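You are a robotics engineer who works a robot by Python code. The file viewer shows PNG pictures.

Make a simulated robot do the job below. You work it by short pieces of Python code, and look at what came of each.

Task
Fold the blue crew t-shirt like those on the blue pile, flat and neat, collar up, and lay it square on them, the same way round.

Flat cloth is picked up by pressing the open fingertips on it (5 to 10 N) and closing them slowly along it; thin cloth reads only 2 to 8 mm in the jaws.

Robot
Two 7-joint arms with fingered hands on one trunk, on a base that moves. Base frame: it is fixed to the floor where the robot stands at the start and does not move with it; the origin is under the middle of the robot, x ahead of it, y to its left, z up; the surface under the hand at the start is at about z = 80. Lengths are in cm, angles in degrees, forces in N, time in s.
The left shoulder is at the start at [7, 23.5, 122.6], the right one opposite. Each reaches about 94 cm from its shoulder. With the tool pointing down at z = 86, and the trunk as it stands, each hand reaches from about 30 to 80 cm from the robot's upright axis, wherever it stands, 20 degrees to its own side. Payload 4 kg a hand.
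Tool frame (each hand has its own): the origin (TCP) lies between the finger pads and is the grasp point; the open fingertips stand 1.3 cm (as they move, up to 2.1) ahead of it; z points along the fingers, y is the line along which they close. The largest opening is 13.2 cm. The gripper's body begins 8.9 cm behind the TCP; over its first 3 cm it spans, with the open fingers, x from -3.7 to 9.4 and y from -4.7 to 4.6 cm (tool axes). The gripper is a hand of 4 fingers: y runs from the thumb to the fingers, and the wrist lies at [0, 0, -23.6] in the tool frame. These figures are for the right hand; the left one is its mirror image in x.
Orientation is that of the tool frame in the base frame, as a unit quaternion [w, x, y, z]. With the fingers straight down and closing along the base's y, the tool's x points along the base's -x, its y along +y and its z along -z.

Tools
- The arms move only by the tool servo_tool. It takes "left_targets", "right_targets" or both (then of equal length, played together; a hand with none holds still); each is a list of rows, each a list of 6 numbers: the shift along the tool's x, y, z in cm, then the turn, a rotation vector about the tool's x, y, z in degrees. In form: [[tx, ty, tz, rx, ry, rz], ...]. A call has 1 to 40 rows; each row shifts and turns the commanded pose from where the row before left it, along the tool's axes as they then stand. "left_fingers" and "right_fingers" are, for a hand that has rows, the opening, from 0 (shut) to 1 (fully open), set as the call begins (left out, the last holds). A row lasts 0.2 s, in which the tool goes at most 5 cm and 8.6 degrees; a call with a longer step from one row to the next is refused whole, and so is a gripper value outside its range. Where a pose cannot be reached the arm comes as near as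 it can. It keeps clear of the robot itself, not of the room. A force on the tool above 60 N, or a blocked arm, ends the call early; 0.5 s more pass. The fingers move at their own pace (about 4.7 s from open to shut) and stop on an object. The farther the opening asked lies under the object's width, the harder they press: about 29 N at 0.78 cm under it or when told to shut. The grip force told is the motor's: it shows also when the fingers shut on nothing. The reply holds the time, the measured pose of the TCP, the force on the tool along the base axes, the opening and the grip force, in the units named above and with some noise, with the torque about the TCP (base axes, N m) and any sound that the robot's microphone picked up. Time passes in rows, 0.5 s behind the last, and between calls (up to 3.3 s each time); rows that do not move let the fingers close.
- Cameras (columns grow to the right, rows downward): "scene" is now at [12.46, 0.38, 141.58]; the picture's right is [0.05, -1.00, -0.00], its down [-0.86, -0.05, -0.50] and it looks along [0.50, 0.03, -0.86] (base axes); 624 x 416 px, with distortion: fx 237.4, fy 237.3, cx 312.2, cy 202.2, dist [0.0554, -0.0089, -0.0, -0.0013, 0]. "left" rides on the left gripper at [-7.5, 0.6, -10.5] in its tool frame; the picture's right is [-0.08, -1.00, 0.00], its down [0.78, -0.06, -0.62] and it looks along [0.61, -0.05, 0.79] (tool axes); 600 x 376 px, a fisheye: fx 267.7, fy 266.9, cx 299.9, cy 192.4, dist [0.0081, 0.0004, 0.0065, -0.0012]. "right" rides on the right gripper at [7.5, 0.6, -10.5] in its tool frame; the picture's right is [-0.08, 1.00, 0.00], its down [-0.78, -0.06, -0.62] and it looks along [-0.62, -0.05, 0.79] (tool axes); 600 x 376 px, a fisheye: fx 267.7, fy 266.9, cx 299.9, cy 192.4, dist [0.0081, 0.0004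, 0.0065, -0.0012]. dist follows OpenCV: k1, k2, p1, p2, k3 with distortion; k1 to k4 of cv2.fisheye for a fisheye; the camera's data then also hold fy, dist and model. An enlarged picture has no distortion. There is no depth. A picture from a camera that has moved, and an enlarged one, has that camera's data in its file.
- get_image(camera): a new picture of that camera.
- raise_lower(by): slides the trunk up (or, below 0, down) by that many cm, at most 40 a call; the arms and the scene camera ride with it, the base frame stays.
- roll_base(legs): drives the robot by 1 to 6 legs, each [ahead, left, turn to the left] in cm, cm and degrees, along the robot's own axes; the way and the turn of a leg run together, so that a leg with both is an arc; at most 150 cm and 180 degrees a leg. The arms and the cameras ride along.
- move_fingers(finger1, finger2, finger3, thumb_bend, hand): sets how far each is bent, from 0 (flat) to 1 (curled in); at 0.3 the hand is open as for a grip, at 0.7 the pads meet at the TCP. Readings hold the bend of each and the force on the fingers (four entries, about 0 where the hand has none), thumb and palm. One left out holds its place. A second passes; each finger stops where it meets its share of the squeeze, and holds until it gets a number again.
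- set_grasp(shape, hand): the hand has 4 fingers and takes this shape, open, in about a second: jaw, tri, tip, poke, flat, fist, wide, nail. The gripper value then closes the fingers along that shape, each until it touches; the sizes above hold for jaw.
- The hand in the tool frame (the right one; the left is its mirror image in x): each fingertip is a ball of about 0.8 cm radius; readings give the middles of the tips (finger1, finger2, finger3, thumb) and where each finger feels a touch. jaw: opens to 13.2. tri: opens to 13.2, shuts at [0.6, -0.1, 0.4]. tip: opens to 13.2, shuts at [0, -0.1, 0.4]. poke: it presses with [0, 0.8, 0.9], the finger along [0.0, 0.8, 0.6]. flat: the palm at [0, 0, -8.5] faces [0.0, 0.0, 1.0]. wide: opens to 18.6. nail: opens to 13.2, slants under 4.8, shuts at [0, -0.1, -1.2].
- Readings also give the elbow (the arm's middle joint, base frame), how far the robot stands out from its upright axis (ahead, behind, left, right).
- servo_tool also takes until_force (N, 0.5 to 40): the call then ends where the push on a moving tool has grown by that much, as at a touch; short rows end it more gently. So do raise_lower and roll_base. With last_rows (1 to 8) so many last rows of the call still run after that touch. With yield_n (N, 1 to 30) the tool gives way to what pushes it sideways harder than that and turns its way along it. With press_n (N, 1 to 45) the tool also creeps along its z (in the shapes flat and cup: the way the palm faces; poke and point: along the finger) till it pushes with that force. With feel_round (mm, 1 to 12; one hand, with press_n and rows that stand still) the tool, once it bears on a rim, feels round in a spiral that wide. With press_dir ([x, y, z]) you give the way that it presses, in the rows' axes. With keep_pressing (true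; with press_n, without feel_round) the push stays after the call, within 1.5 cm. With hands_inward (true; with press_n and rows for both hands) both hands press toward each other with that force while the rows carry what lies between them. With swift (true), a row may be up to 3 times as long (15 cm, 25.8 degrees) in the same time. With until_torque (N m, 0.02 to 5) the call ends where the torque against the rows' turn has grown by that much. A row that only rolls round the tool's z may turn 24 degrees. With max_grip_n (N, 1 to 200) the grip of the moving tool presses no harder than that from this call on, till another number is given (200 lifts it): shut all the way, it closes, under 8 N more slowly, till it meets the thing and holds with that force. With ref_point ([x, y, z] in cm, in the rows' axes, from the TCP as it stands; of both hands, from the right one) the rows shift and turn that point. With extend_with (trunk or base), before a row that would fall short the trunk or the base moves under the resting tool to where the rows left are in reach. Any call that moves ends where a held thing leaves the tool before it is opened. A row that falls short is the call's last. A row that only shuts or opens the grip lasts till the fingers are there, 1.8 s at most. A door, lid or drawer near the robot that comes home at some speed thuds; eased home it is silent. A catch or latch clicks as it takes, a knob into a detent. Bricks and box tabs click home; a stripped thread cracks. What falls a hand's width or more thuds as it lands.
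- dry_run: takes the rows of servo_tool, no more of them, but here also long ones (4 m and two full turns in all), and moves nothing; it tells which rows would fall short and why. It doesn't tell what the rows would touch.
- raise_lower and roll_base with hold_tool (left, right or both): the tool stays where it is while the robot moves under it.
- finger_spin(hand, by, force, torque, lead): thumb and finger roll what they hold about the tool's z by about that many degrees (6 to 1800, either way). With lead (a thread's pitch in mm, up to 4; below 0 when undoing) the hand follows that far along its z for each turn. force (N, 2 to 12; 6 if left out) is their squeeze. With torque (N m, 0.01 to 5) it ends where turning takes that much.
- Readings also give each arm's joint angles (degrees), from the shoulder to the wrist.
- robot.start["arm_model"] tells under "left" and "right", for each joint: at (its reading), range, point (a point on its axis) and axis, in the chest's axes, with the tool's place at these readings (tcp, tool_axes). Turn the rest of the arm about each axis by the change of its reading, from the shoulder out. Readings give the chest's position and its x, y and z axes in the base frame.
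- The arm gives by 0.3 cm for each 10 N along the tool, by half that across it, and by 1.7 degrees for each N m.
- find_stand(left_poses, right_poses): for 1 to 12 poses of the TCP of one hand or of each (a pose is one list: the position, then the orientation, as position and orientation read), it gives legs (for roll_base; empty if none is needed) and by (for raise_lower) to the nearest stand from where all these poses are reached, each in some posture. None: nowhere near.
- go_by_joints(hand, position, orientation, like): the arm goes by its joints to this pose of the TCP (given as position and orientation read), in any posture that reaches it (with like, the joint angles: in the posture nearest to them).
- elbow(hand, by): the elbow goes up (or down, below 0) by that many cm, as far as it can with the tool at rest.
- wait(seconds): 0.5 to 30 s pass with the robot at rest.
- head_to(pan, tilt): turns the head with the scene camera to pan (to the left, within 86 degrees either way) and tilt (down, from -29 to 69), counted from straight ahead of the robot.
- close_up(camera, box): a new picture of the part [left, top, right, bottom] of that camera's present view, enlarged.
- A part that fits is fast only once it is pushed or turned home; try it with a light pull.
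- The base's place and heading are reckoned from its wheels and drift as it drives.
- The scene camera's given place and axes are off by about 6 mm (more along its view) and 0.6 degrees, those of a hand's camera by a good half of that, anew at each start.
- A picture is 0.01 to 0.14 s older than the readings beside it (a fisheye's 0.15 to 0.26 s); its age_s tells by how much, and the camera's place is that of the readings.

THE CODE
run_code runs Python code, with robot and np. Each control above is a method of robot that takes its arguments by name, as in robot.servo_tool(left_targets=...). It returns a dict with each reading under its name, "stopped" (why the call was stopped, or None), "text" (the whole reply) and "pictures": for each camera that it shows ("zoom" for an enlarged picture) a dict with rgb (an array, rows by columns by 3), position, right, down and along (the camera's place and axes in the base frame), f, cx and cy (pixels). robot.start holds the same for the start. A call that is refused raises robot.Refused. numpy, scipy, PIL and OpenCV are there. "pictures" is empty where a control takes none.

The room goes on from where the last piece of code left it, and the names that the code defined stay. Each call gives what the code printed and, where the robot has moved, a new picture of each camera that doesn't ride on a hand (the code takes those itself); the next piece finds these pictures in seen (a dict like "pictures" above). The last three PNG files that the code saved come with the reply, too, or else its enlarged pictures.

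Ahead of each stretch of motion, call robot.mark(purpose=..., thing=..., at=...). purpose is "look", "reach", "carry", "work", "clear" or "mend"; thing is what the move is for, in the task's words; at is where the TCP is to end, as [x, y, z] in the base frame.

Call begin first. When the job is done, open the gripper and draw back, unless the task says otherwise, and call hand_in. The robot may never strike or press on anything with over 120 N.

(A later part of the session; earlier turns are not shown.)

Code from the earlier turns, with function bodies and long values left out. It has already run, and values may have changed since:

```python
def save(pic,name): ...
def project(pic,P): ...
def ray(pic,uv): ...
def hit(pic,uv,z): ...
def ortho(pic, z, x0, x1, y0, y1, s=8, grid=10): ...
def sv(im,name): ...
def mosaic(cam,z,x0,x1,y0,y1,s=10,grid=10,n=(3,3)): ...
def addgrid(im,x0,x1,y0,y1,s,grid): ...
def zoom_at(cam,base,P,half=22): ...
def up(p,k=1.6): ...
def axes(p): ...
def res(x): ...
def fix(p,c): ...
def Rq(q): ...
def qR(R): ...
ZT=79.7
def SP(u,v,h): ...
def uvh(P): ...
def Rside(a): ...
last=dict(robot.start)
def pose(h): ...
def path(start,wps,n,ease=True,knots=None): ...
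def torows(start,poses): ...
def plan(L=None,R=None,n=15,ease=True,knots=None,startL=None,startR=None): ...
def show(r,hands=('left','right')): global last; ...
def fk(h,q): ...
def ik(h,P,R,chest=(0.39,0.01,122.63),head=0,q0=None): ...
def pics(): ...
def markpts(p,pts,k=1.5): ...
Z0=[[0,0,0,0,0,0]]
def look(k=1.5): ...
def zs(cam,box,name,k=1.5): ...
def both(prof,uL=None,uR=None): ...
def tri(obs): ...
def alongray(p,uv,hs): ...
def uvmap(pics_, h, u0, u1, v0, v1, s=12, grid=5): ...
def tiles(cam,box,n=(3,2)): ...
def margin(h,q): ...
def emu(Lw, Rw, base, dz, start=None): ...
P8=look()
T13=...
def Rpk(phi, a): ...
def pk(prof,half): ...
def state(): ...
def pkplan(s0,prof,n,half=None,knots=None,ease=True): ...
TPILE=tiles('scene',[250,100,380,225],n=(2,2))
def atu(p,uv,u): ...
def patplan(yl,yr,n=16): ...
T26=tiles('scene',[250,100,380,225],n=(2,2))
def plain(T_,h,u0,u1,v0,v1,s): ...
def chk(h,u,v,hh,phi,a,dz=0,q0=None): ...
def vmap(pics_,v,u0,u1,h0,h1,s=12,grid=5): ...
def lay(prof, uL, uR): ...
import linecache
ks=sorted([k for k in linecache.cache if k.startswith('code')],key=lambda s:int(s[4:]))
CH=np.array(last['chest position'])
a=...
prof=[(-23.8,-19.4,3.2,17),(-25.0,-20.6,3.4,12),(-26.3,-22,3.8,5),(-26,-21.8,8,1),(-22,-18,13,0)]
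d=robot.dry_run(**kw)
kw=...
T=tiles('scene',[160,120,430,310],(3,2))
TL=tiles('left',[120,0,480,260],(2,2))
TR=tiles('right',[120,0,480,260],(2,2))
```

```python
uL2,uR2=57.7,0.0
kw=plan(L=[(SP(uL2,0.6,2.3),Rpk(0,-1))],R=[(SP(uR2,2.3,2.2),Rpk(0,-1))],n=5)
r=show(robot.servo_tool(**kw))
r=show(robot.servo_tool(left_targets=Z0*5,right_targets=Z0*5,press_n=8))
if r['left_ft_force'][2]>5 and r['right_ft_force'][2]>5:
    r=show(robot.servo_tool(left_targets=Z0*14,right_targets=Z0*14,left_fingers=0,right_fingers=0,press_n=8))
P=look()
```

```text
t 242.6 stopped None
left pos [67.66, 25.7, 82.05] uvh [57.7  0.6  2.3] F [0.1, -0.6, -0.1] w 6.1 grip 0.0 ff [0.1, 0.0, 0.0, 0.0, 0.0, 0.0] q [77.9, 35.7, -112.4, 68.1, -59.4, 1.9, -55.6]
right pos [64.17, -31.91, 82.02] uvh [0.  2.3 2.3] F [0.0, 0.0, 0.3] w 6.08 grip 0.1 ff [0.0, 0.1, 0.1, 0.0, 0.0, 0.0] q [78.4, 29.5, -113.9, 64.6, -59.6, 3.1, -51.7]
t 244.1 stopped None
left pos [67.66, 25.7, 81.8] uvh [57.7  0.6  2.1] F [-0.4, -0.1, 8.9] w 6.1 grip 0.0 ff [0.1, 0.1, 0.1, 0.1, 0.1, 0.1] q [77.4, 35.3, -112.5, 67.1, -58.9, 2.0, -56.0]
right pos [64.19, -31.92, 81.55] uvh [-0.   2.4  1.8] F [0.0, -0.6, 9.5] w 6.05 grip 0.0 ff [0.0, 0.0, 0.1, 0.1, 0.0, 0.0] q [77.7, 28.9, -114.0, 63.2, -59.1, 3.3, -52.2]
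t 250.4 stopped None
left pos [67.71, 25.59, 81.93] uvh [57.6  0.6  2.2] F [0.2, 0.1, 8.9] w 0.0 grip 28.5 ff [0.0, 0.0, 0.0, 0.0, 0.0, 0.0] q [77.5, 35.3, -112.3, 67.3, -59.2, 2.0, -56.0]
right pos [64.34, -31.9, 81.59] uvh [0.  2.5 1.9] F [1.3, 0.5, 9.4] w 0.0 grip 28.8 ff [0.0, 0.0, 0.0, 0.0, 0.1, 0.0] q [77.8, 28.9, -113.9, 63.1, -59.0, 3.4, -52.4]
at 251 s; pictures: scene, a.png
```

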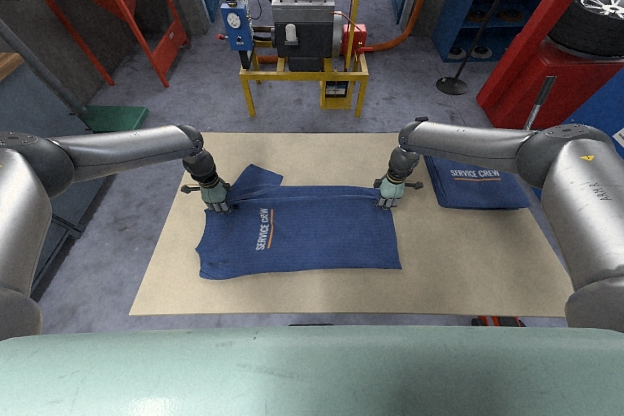

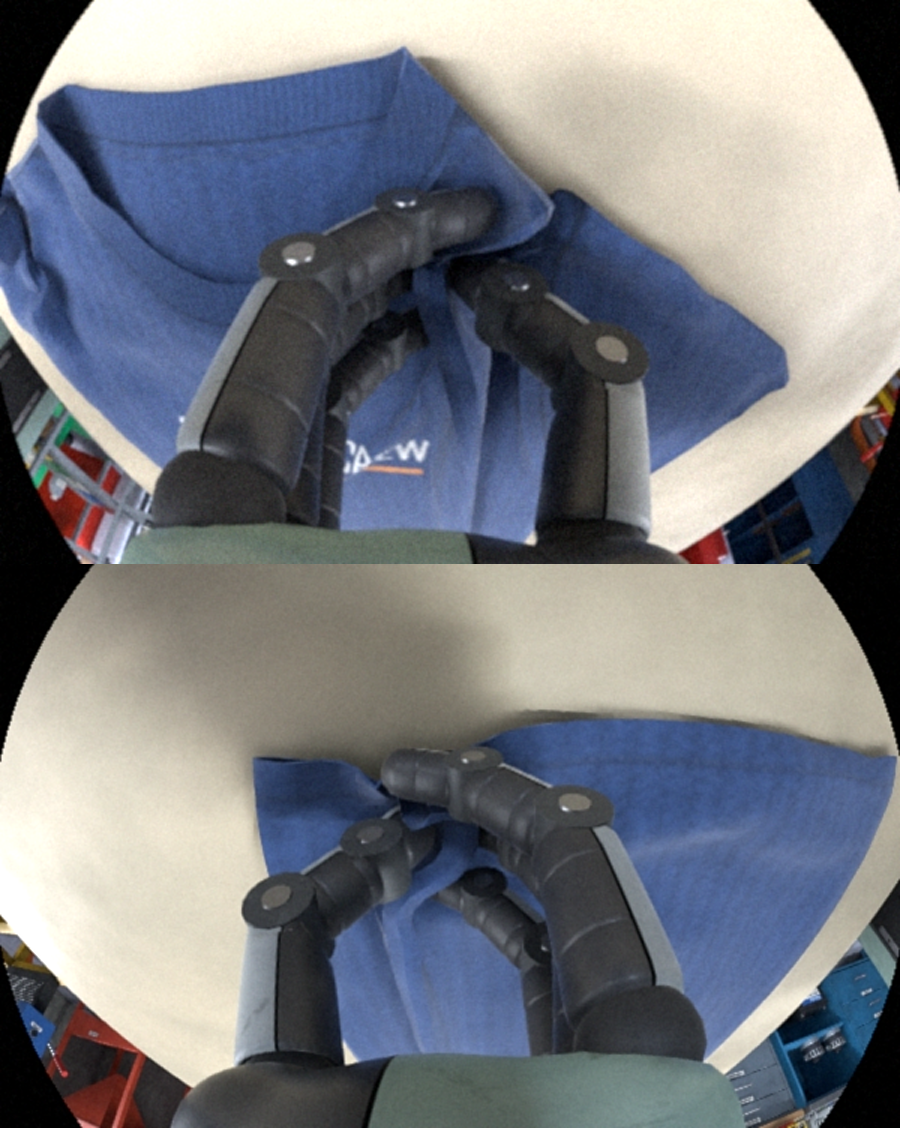

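```python
robot.mark(purpose='work',thing='blue t-shirt, fold both sides under',at=list(np.round(SP(57.8,6,52),1)))
kw=plan(L=[(SP(57.7,0.4,5),Rpk(0,-1)),(SP(57.8,0.5,22),Rpk(0,2)),(SP(57.85,6,52),Rpk(0,14))],R=[(SP(-0.1,2.1,4.8),Rpk(0,-1)),(SP(-0.2,1.5,22),Rpk(0,2)),(SP(-0.25,6,53),Rpk(0,14))],n=26)
d=robot.dry_run(**kw); print(d['text'].split('\n')[0]); assert d['text'].startswith('every row')
r=show(robot.servo_tool(**kw))
P=look()
zc=zs('scene',[110,0,490,210],'c.png',1.9)
```

```text
every row is in reach
t 256.4 stopped None
left pos [73.17, 25.35, 131.28] uvh [57.8  6.1 51.6] F [-0.3, -1.5, -1.3] w 0.0 grip 29.3 ff [0.0, 0.0, 0.1, 0.0, 0.0, 0.1] q [141.2, 32.1, -132.6, 79.6, -75.9, 34.2, -50.4]
right pos [67.99, -32.6, 132.29] uvh [-0.3  6.2 52.6] F [0.0, 1.3, -0.6] w 0.0 grip 29.3 ff [0.0, 0.0, 0.1, 0.0, 0.0, 0.0] q [140.6, 29.3, -129.0, 79.7, -77.5, 34.6, -46.8]
at 257 s; pictures: scene, a.png, c.png
```

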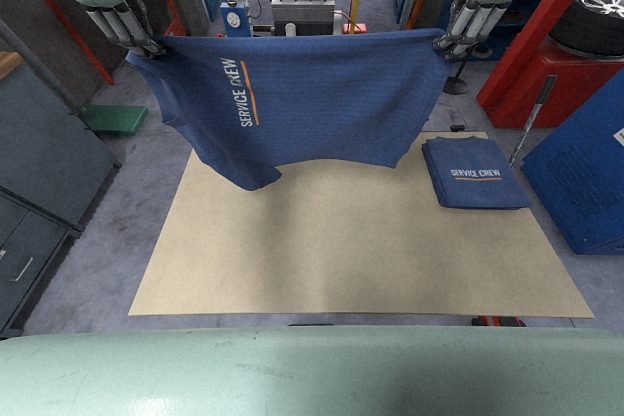

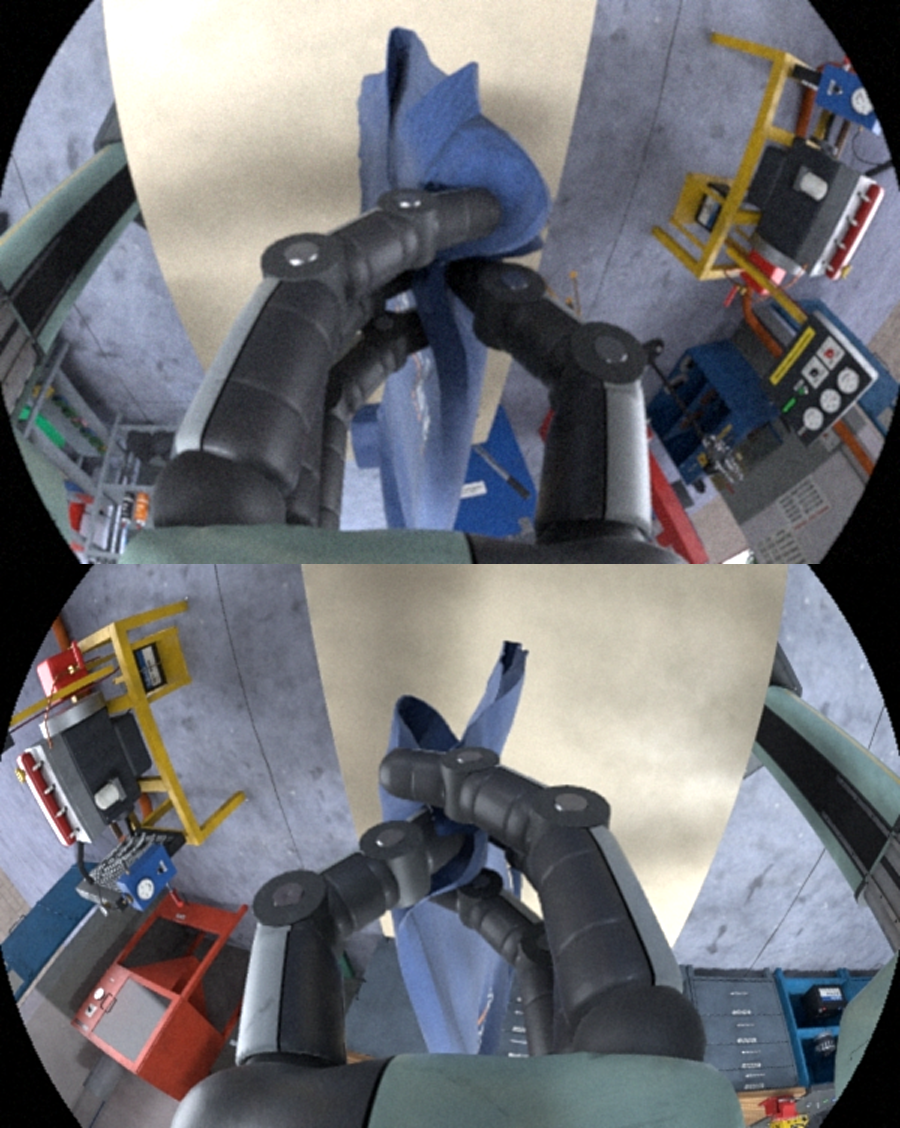

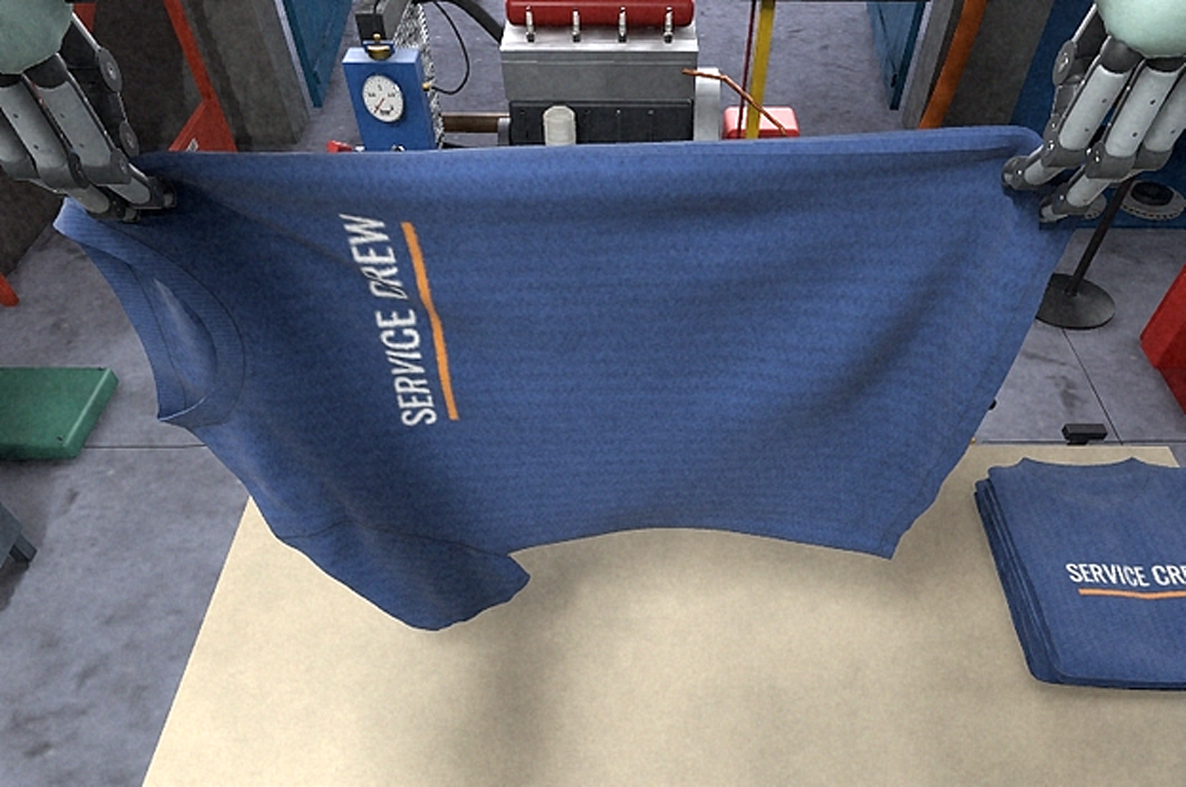

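```python
T=tiles('scene',[110,0,490,210],(3,2))
sv(vmap(T,6.5,-10,70,-4,60,13),'b.png')
def lay2(prof,uL=57.8,uR=-0.2): # (v,h,a,dv,dh): right hand = left + (dv,dh)
    return dict(L=[(SP(uL,v,h),Rpk(0,a)) for v,h,a,dv,dh in prof],R=[(SP(uR,v+dv,h+dh),Rpk(0,a)) for v,h,a,dv,dh in prof])
for endv,enda in [(1,-13),(2,-13),(1,-17),(3,-10)]:
  W=lay2([(2,48.5,12,0,1),(-10,37.5,8,0,1.5),(-21.5,26.5,2,0,2.5),(-21.5,22,-3,0,2.5),(-17,18,-7,0,2),(-8,9.5,-12,0,1),(endv,2.6,enda,1,0),(endv+4,3.2,-3,1,0),(endv+5,7,0,1,0)])
  d=robot.dry_run(left_targets=torows(pose('left'),W['L']),right_targets=torows(pose('right'),W['R'])); print(endv,enda,[l[:170] for l in d['text'].split('\n') if 'fingertips' not in l])
```

```text
1 -13 ['every row is in reach']
2 -13 ['every row is in reach']
1 -17 ['every row is in reach']
3 -10 ['every row is in reach']
at 257 s; pictures: scene, b.png
```

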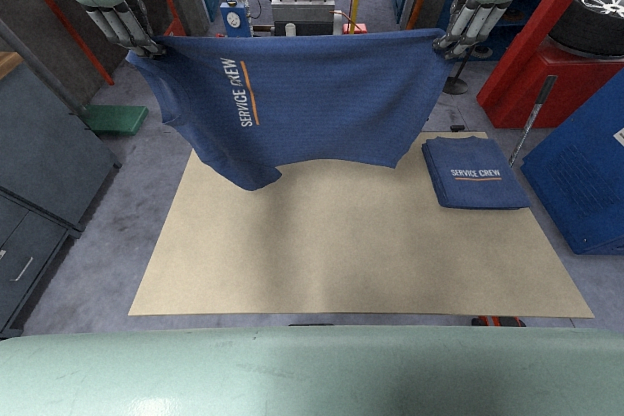

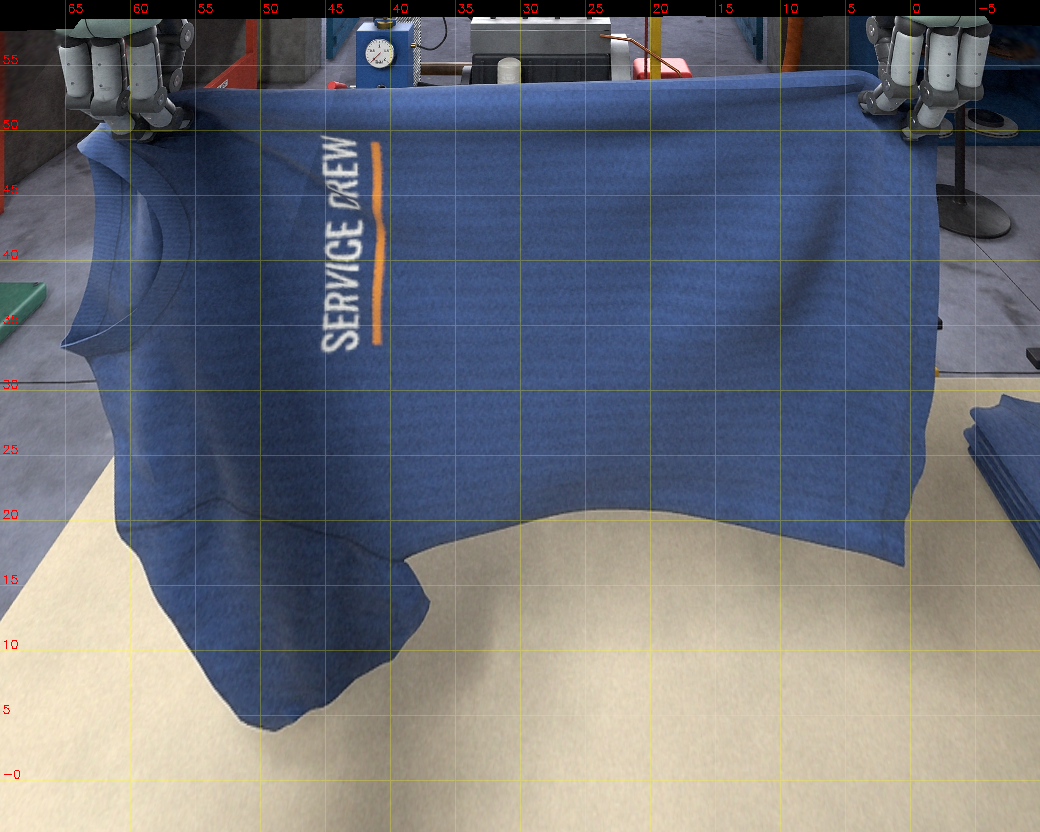

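```python
robot.mark(purpose='work',thing='blue t-shirt, lay the near side and sleeve flat',at=list(np.round(SP(57.8,-21.5,26),1)))
kw=plan(**lay2([(4.8,48.6,13,0,1),(0,45,12,0,1),(-10,36.3,7,0,1),(-18,29.2,3,0,1),(-21.5,26,1,0,1)],57.85,-0.25),n=20)
d=robot.dry_run(**kw); print(d['text'].split('\n')[0]); assert d['text'].startswith('every row')
r=show(robot.servo_tool(**kw))
P=look()
zc=zs('scene',[70,70,540,330],'c.png',1.9)
```

```text
every row is in reach
t 261.6 stopped None
left pos [45.81, 27.9, 105.53] uvh [ 57.9 -21.4  25.8] F [-0.1, -2.0, -1.0] w 0.0 grip 28.6 ff [0.0, 0.0, 0.0, 0.1, 0.1, 0.0] q [131.9, 65.6, -135.6, 139.5, -73.3, 4.1, -22.0]
right pos [40.46, -30.02, 106.61] uvh [ -0.3 -21.5  26.9] F [0.5, 1.2, -0.5] w 0.0 grip 28.4 ff [0.1, 0.0, 0.1, 0.0, 0.1, 0.1] q [131.0, 57.4, -132.6, 142.0, -69.7, 6.6, -11.6]
at 263 s; pictures: scene, a.png, c.png
```

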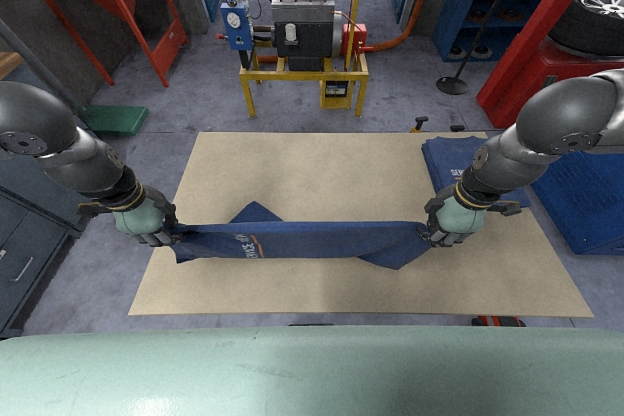

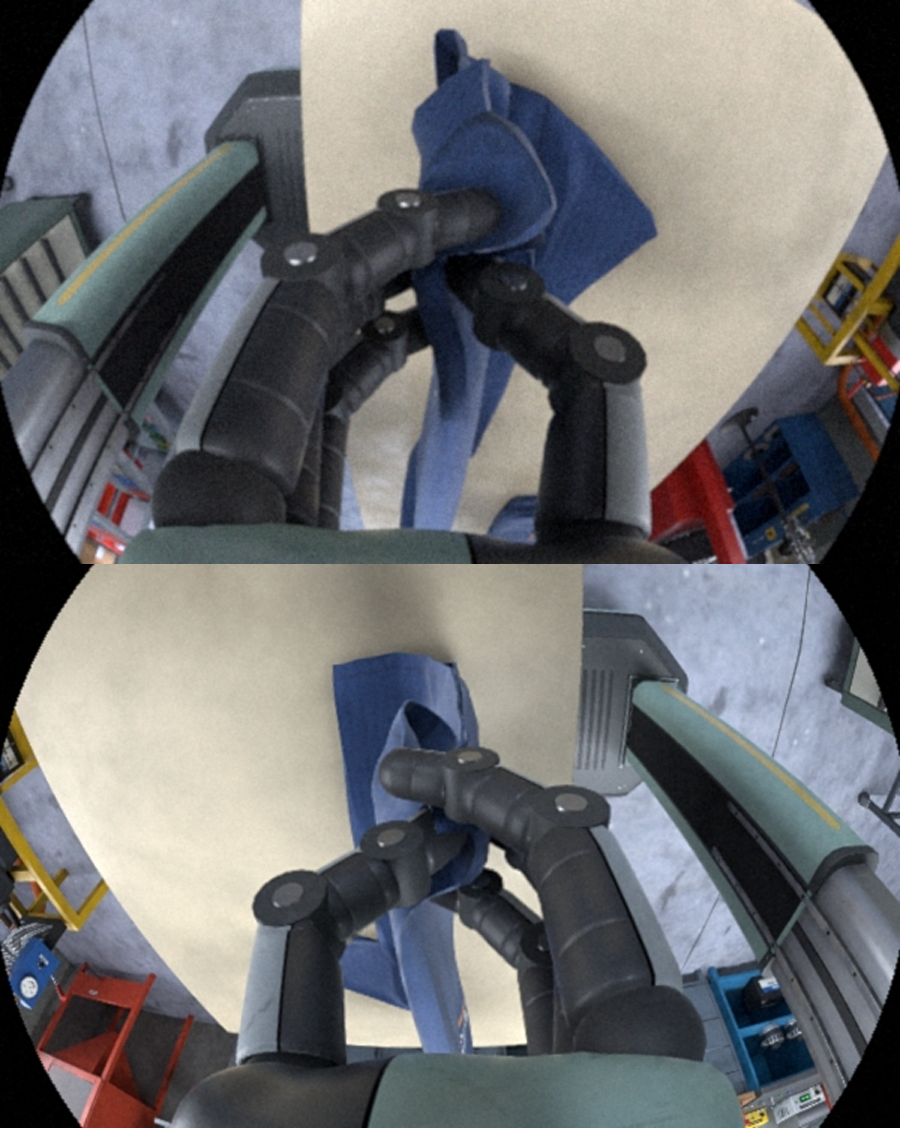

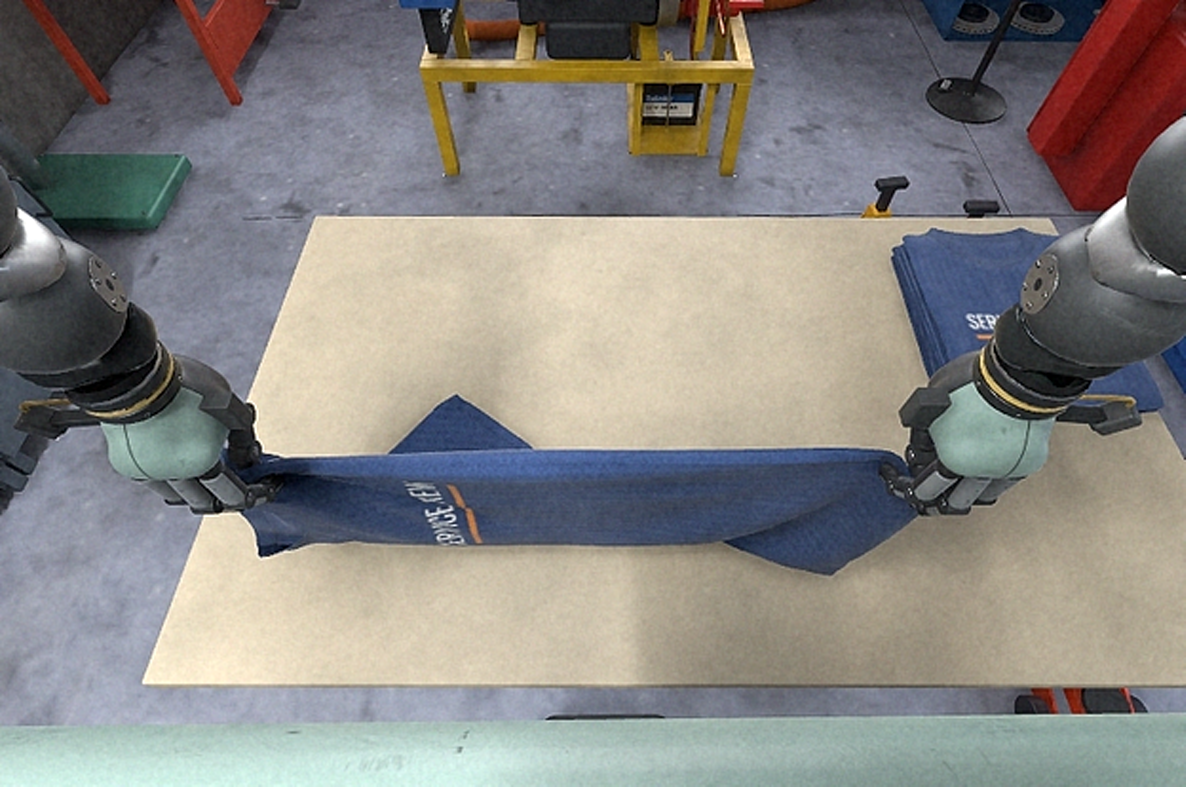

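```python
zr=zs('right',[190,30,370,210],'a.png',1.5)
zc=zs('scene',[330,200,450,290],'c.png',1.7)
TL=tiles('left',[200,0,480,260],(2,2)); TR=tiles('right',[180,0,400,330],(2,2))
sv(np.hstack([uvmap(TL,0.8,30,72,-32,10,14),uvmap(TR,0.8,-10,32,-32,10,14)]),'b.png')
print(uvh(np.array(zr['position'])))
```

```text
[ -7.59721728 -22.35344245  37.26      ]
at 263 s; pictures: a.png, c.png, b.png
```

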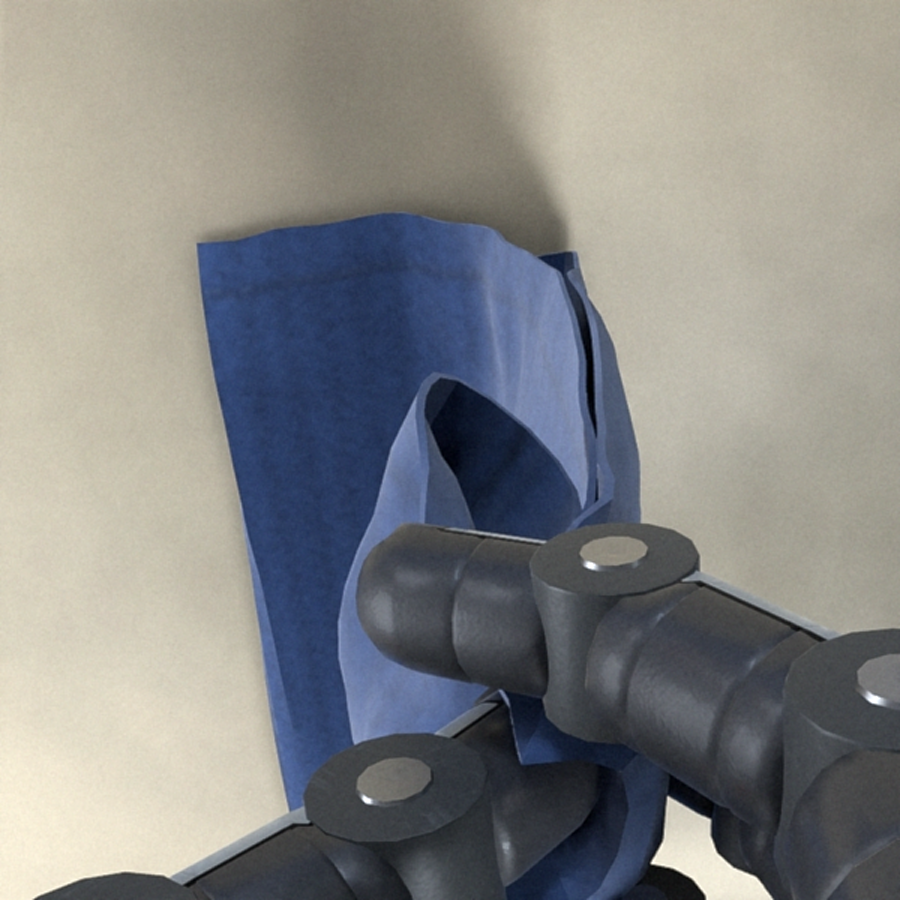

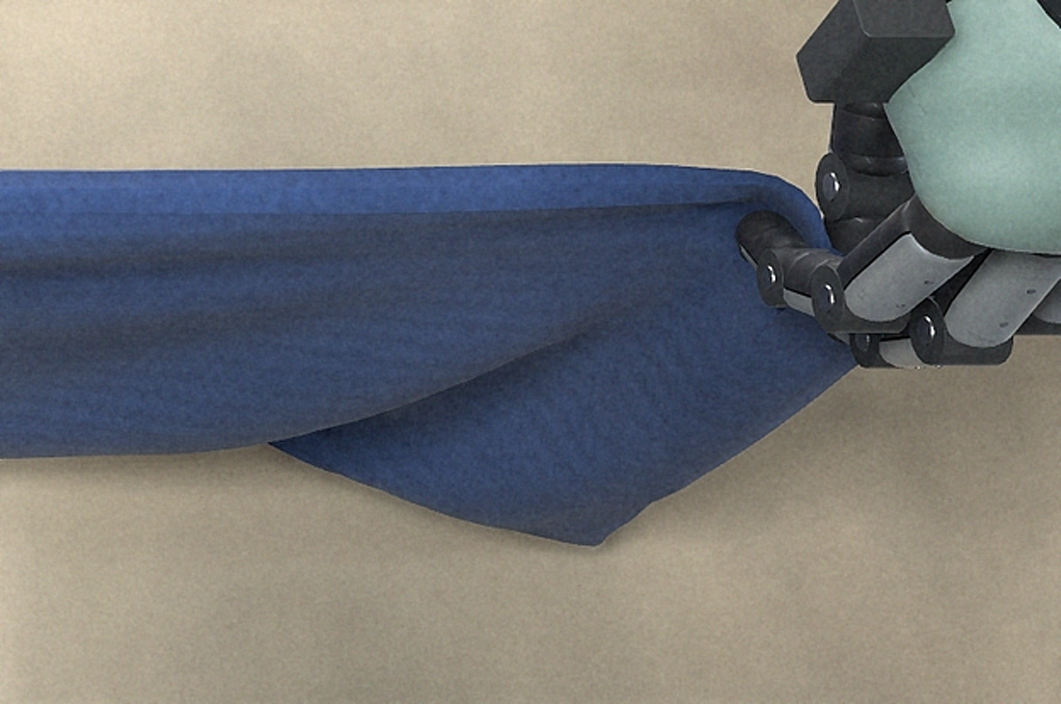

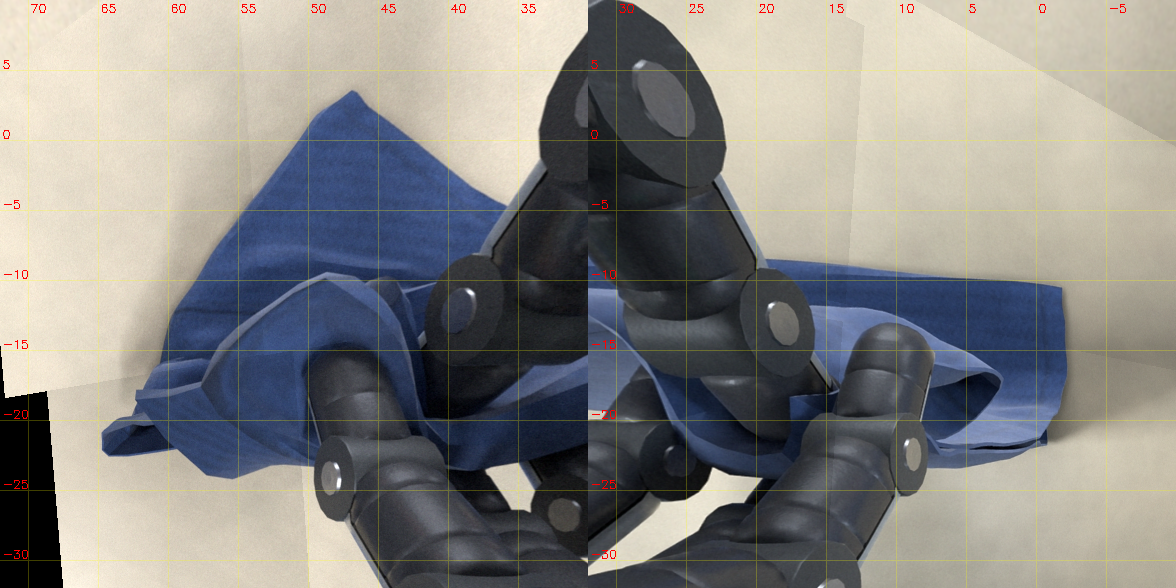

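```python
robot.mark(purpose='work',thing='blue t-shirt, lay the body over the near side and fold the far side under',at=list(np.round(SP(57.8,1,2.6),1)))
kw=plan(**lay2([(-20,24,-1,0.2,1),(-16.5,20.2,-5,0.5,1),(-10,13.6,-10,0.9,0.7)],57.85,-0.25),n=12)
d=robot.dry_run(**kw); print(d['text'].split('\n')[0]); assert d['text'].startswith('every row')
r=show(robot.servo_tool(**kw))
P=look()
T=tiles('scene',[160,170,450,310],(3,2))
sv(uvmap(T,1.8,-12,72,-32,12,13),'b.png')
zr=zs('right',[200,20,480,230],'c.png',1.5)
```

```text
every row is in reach
t 266.0 stopped None
left pos [57.19, 26.78, 93.24] uvh [57.8 -9.9 13.5] F [-0.3, -2.4, 0.0] w 0.0 grip 29.2 ff [0.0, 0.1, 0.1, 0.1, 0.1, 0.0] q [100.7, 45.3, -127.3, 98.1, -65.9, 11.5, -40.1]
right pos [52.8, -31.16, 93.99] uvh [-0.3 -9.1 14.3] F [-0.1, 1.6, 0.0] w 0.0 grip 29.2 ff [0.0, 0.0, 0.1, 0.0, 0.0, 0.0] q [100.5, 41.0, -125.4, 99.3, -66.3, 11.3, -33.6]
at 266 s; pictures: scene, a.png, b.png, c.png
```

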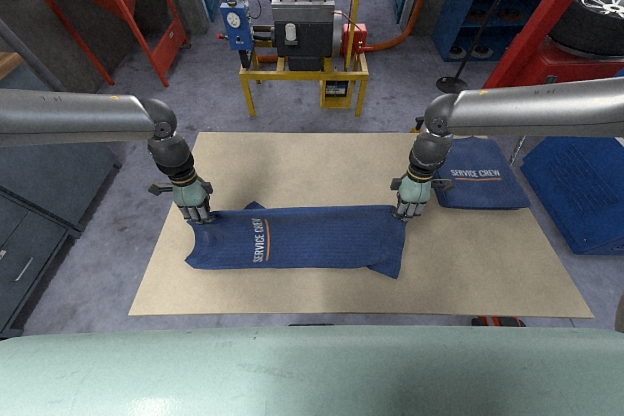

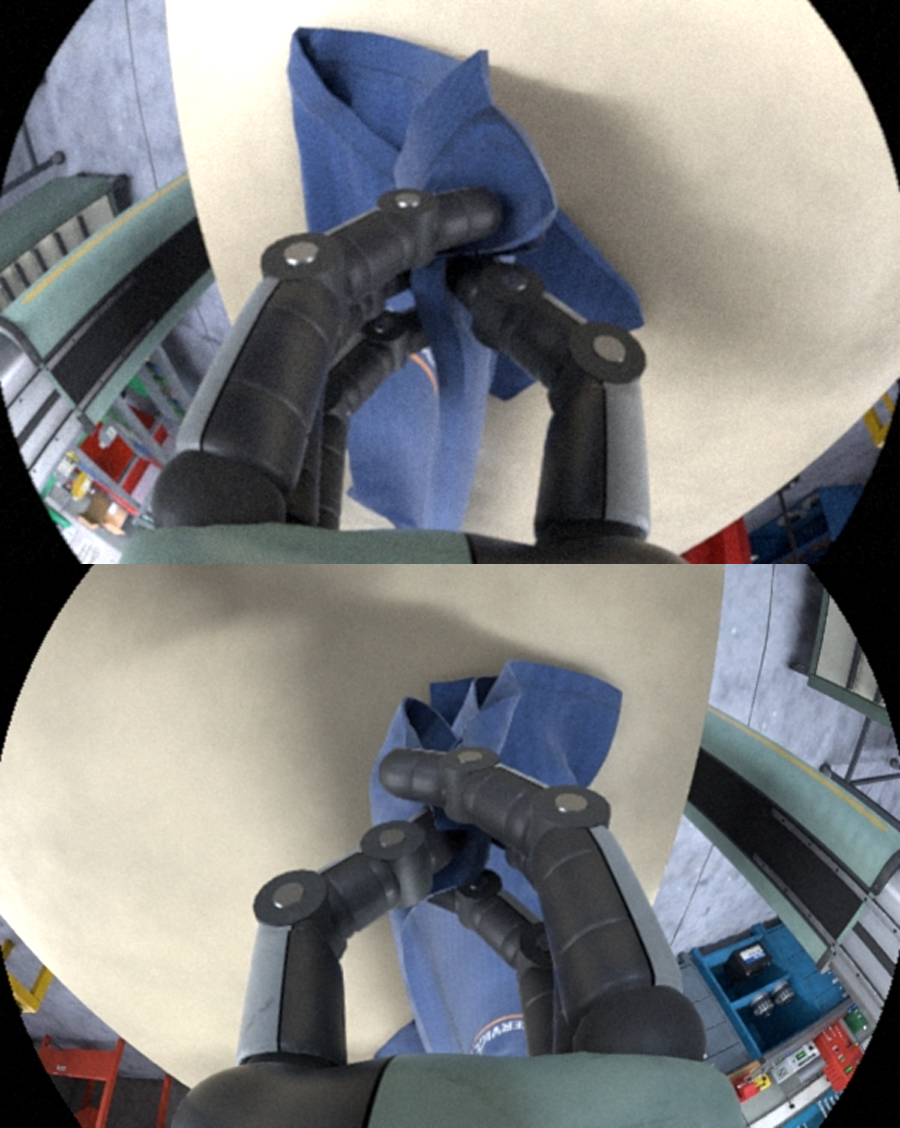

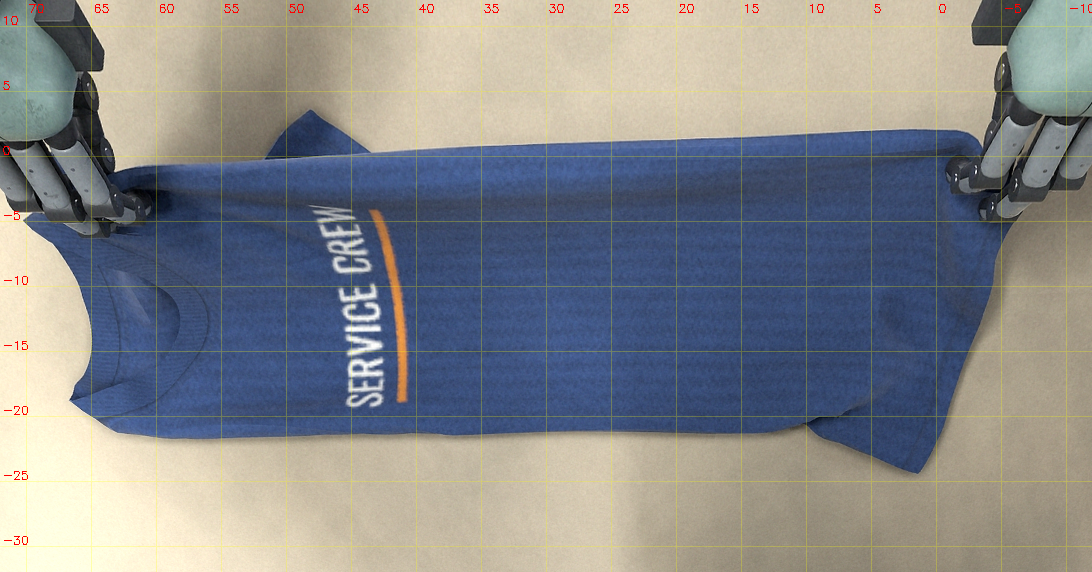

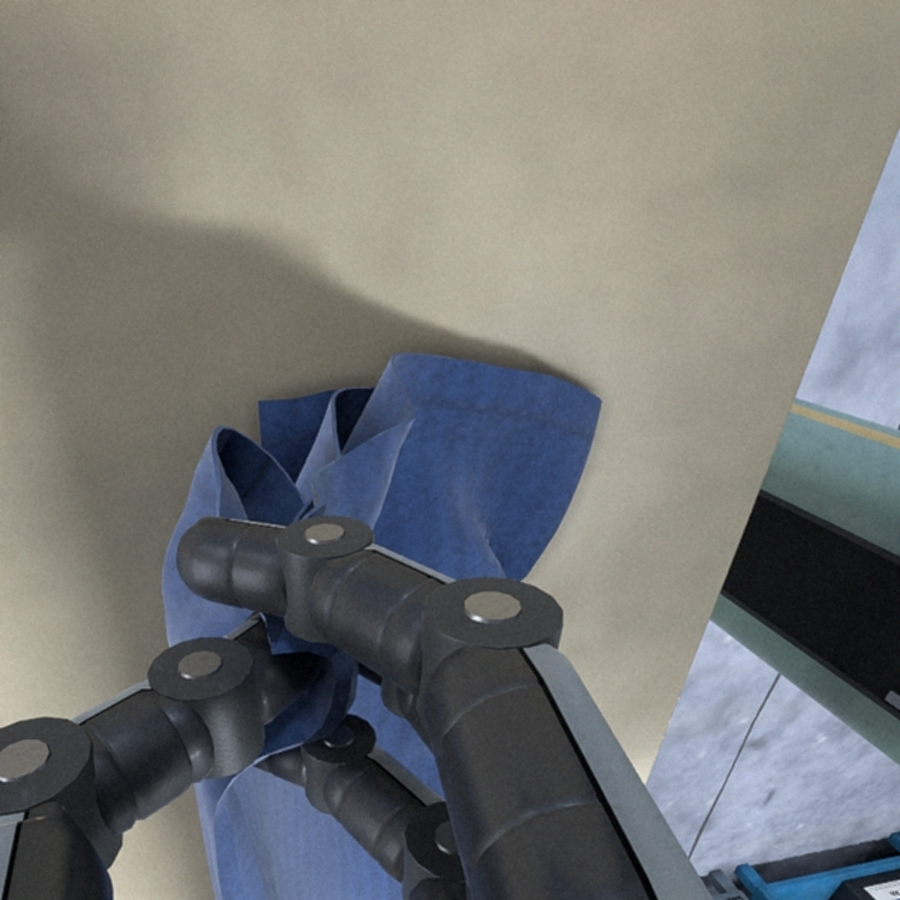

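```python
zc=robot.close_up(camera='scene',box=[340,220,430,295])['pictures']['zoom']; sv(up(zc,1.6),'a.png')
print('flap corner',uvh(hit(zr,np.array([[260,402]])/1.5,ZT+0.8)[0]).round(1))
for hh in (1.5,2.5,3.5): print('ear',hh,uvh(hit(zr,np.array([[601,400]])/1.5,ZT+hh)[0]).round(1), uvh(hit(zr,np.array([[522,580]])/1.5,ZT+hh)[0]).round(1))
zl=zs('left',[170,0,440,260],'b.png',1.5)
zc2=robot.close_up(camera='scene',box=[175,195,300,285])['pictures']['zoom']; sv(up(zc2,1.6),'c.png')
```

```text
flap corner [ -2.  -10.5   0.8]
ear 1.5 [ -0.7 -23.2   1.5] [  6.5 -21.1   1.5]
ear 2.5 [ -1.  -22.5   2.5] [  5.9 -20.6   2.5]
ear 3.5 [ -1.3 -21.9   3.5] [  5.3 -20.    3.5]
at 266 s; pictures: a.png, b.png, c.png
```

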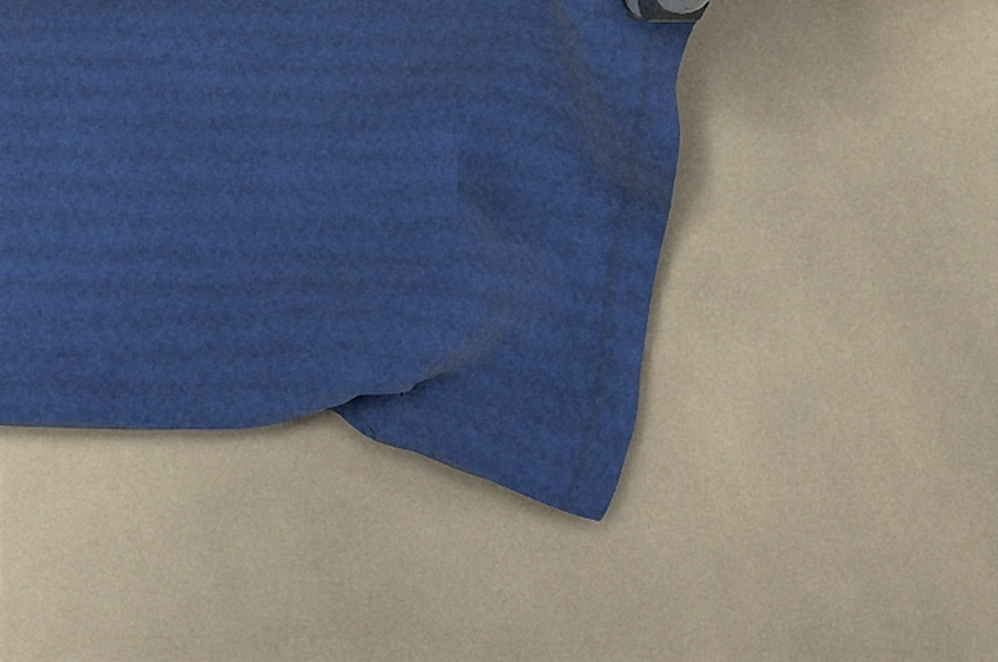

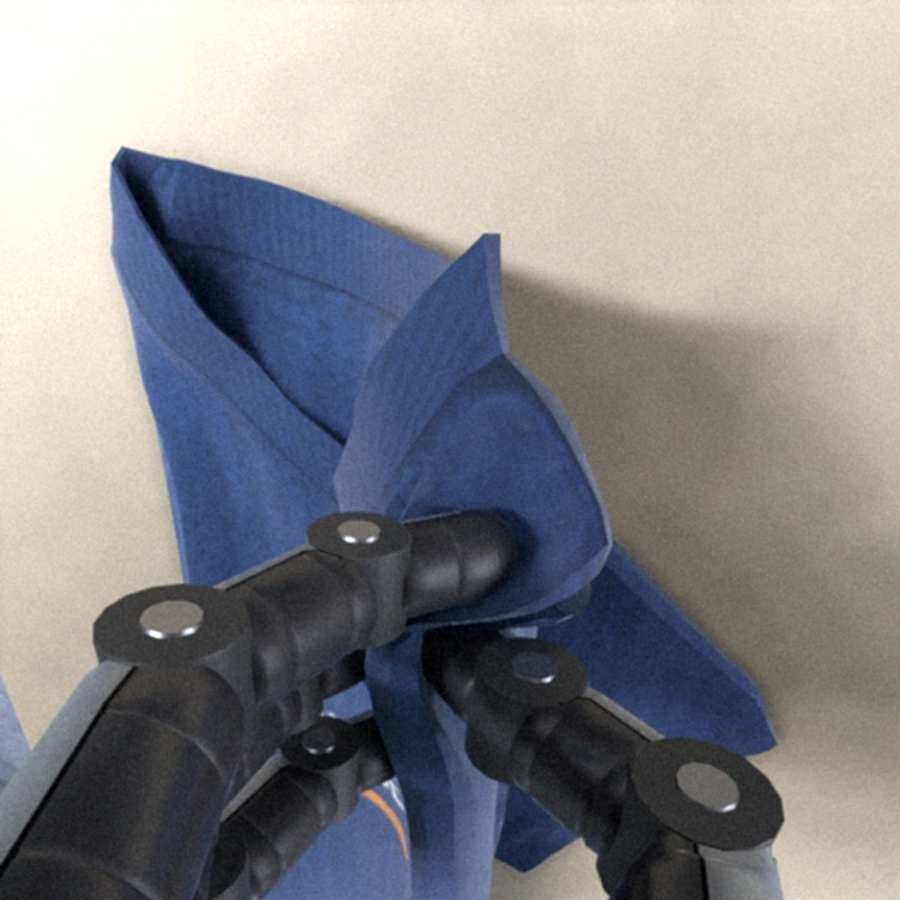

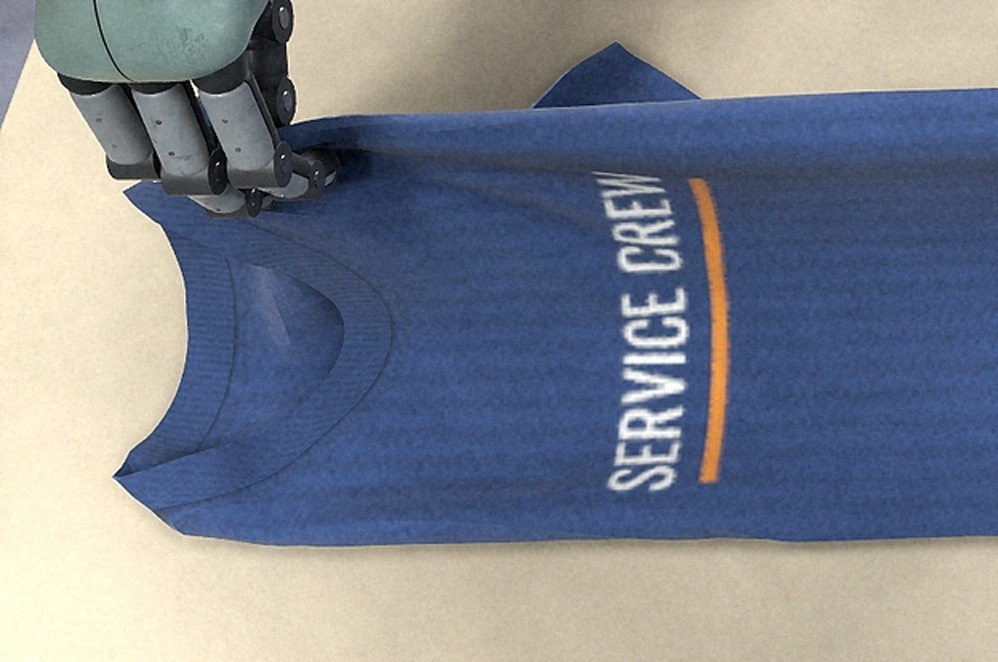

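```python
kw=plan(L=[(SP(57.8,-11.5,21),Rpk(0,-9))],R=[(SP(-0.15,-11,25),Rpk(0,-9))],n=9)
d=robot.dry_run(**kw); print(d['text'].split('\n')[0]); assert d['text'].startswith('every row')
r=show(robot.servo_tool(**kw))
P=look()
T=tiles('scene',[160,170,450,310],(3,2))
sv(uvmap(T,1.5,-12,72,-32,12,13),'b.png')
zr=zs('right',[200,20,480,230],'c.png',1.5)
```

```text
every row is in reach
t 268.4 stopped None
left pos [55.55, 26.87, 100.75] uvh [ 57.8 -11.6  21. ] F [0.0, -2.0, -0.7] w 0.0 grip 28.9 ff [0.0, 0.0, 0.1, 0.0, 0.1, 0.1] q [109.8, 50.8, -123.9, 108.4, -73.9, 13.0, -36.0]
right pos [50.91, -30.89, 104.71] uvh [ -0.2 -11.   25. ] F [0.0, 1.4, -0.7] w 0.0 grip 29.1 ff [0.1, 0.0, 0.0, 0.0, 0.0, 0.0] q [113.4, 46.2, -121.4, 110.0, -76.1, 18.1, -29.6]
at 269 s; pictures: scene, a.png, b.png, c.png
```

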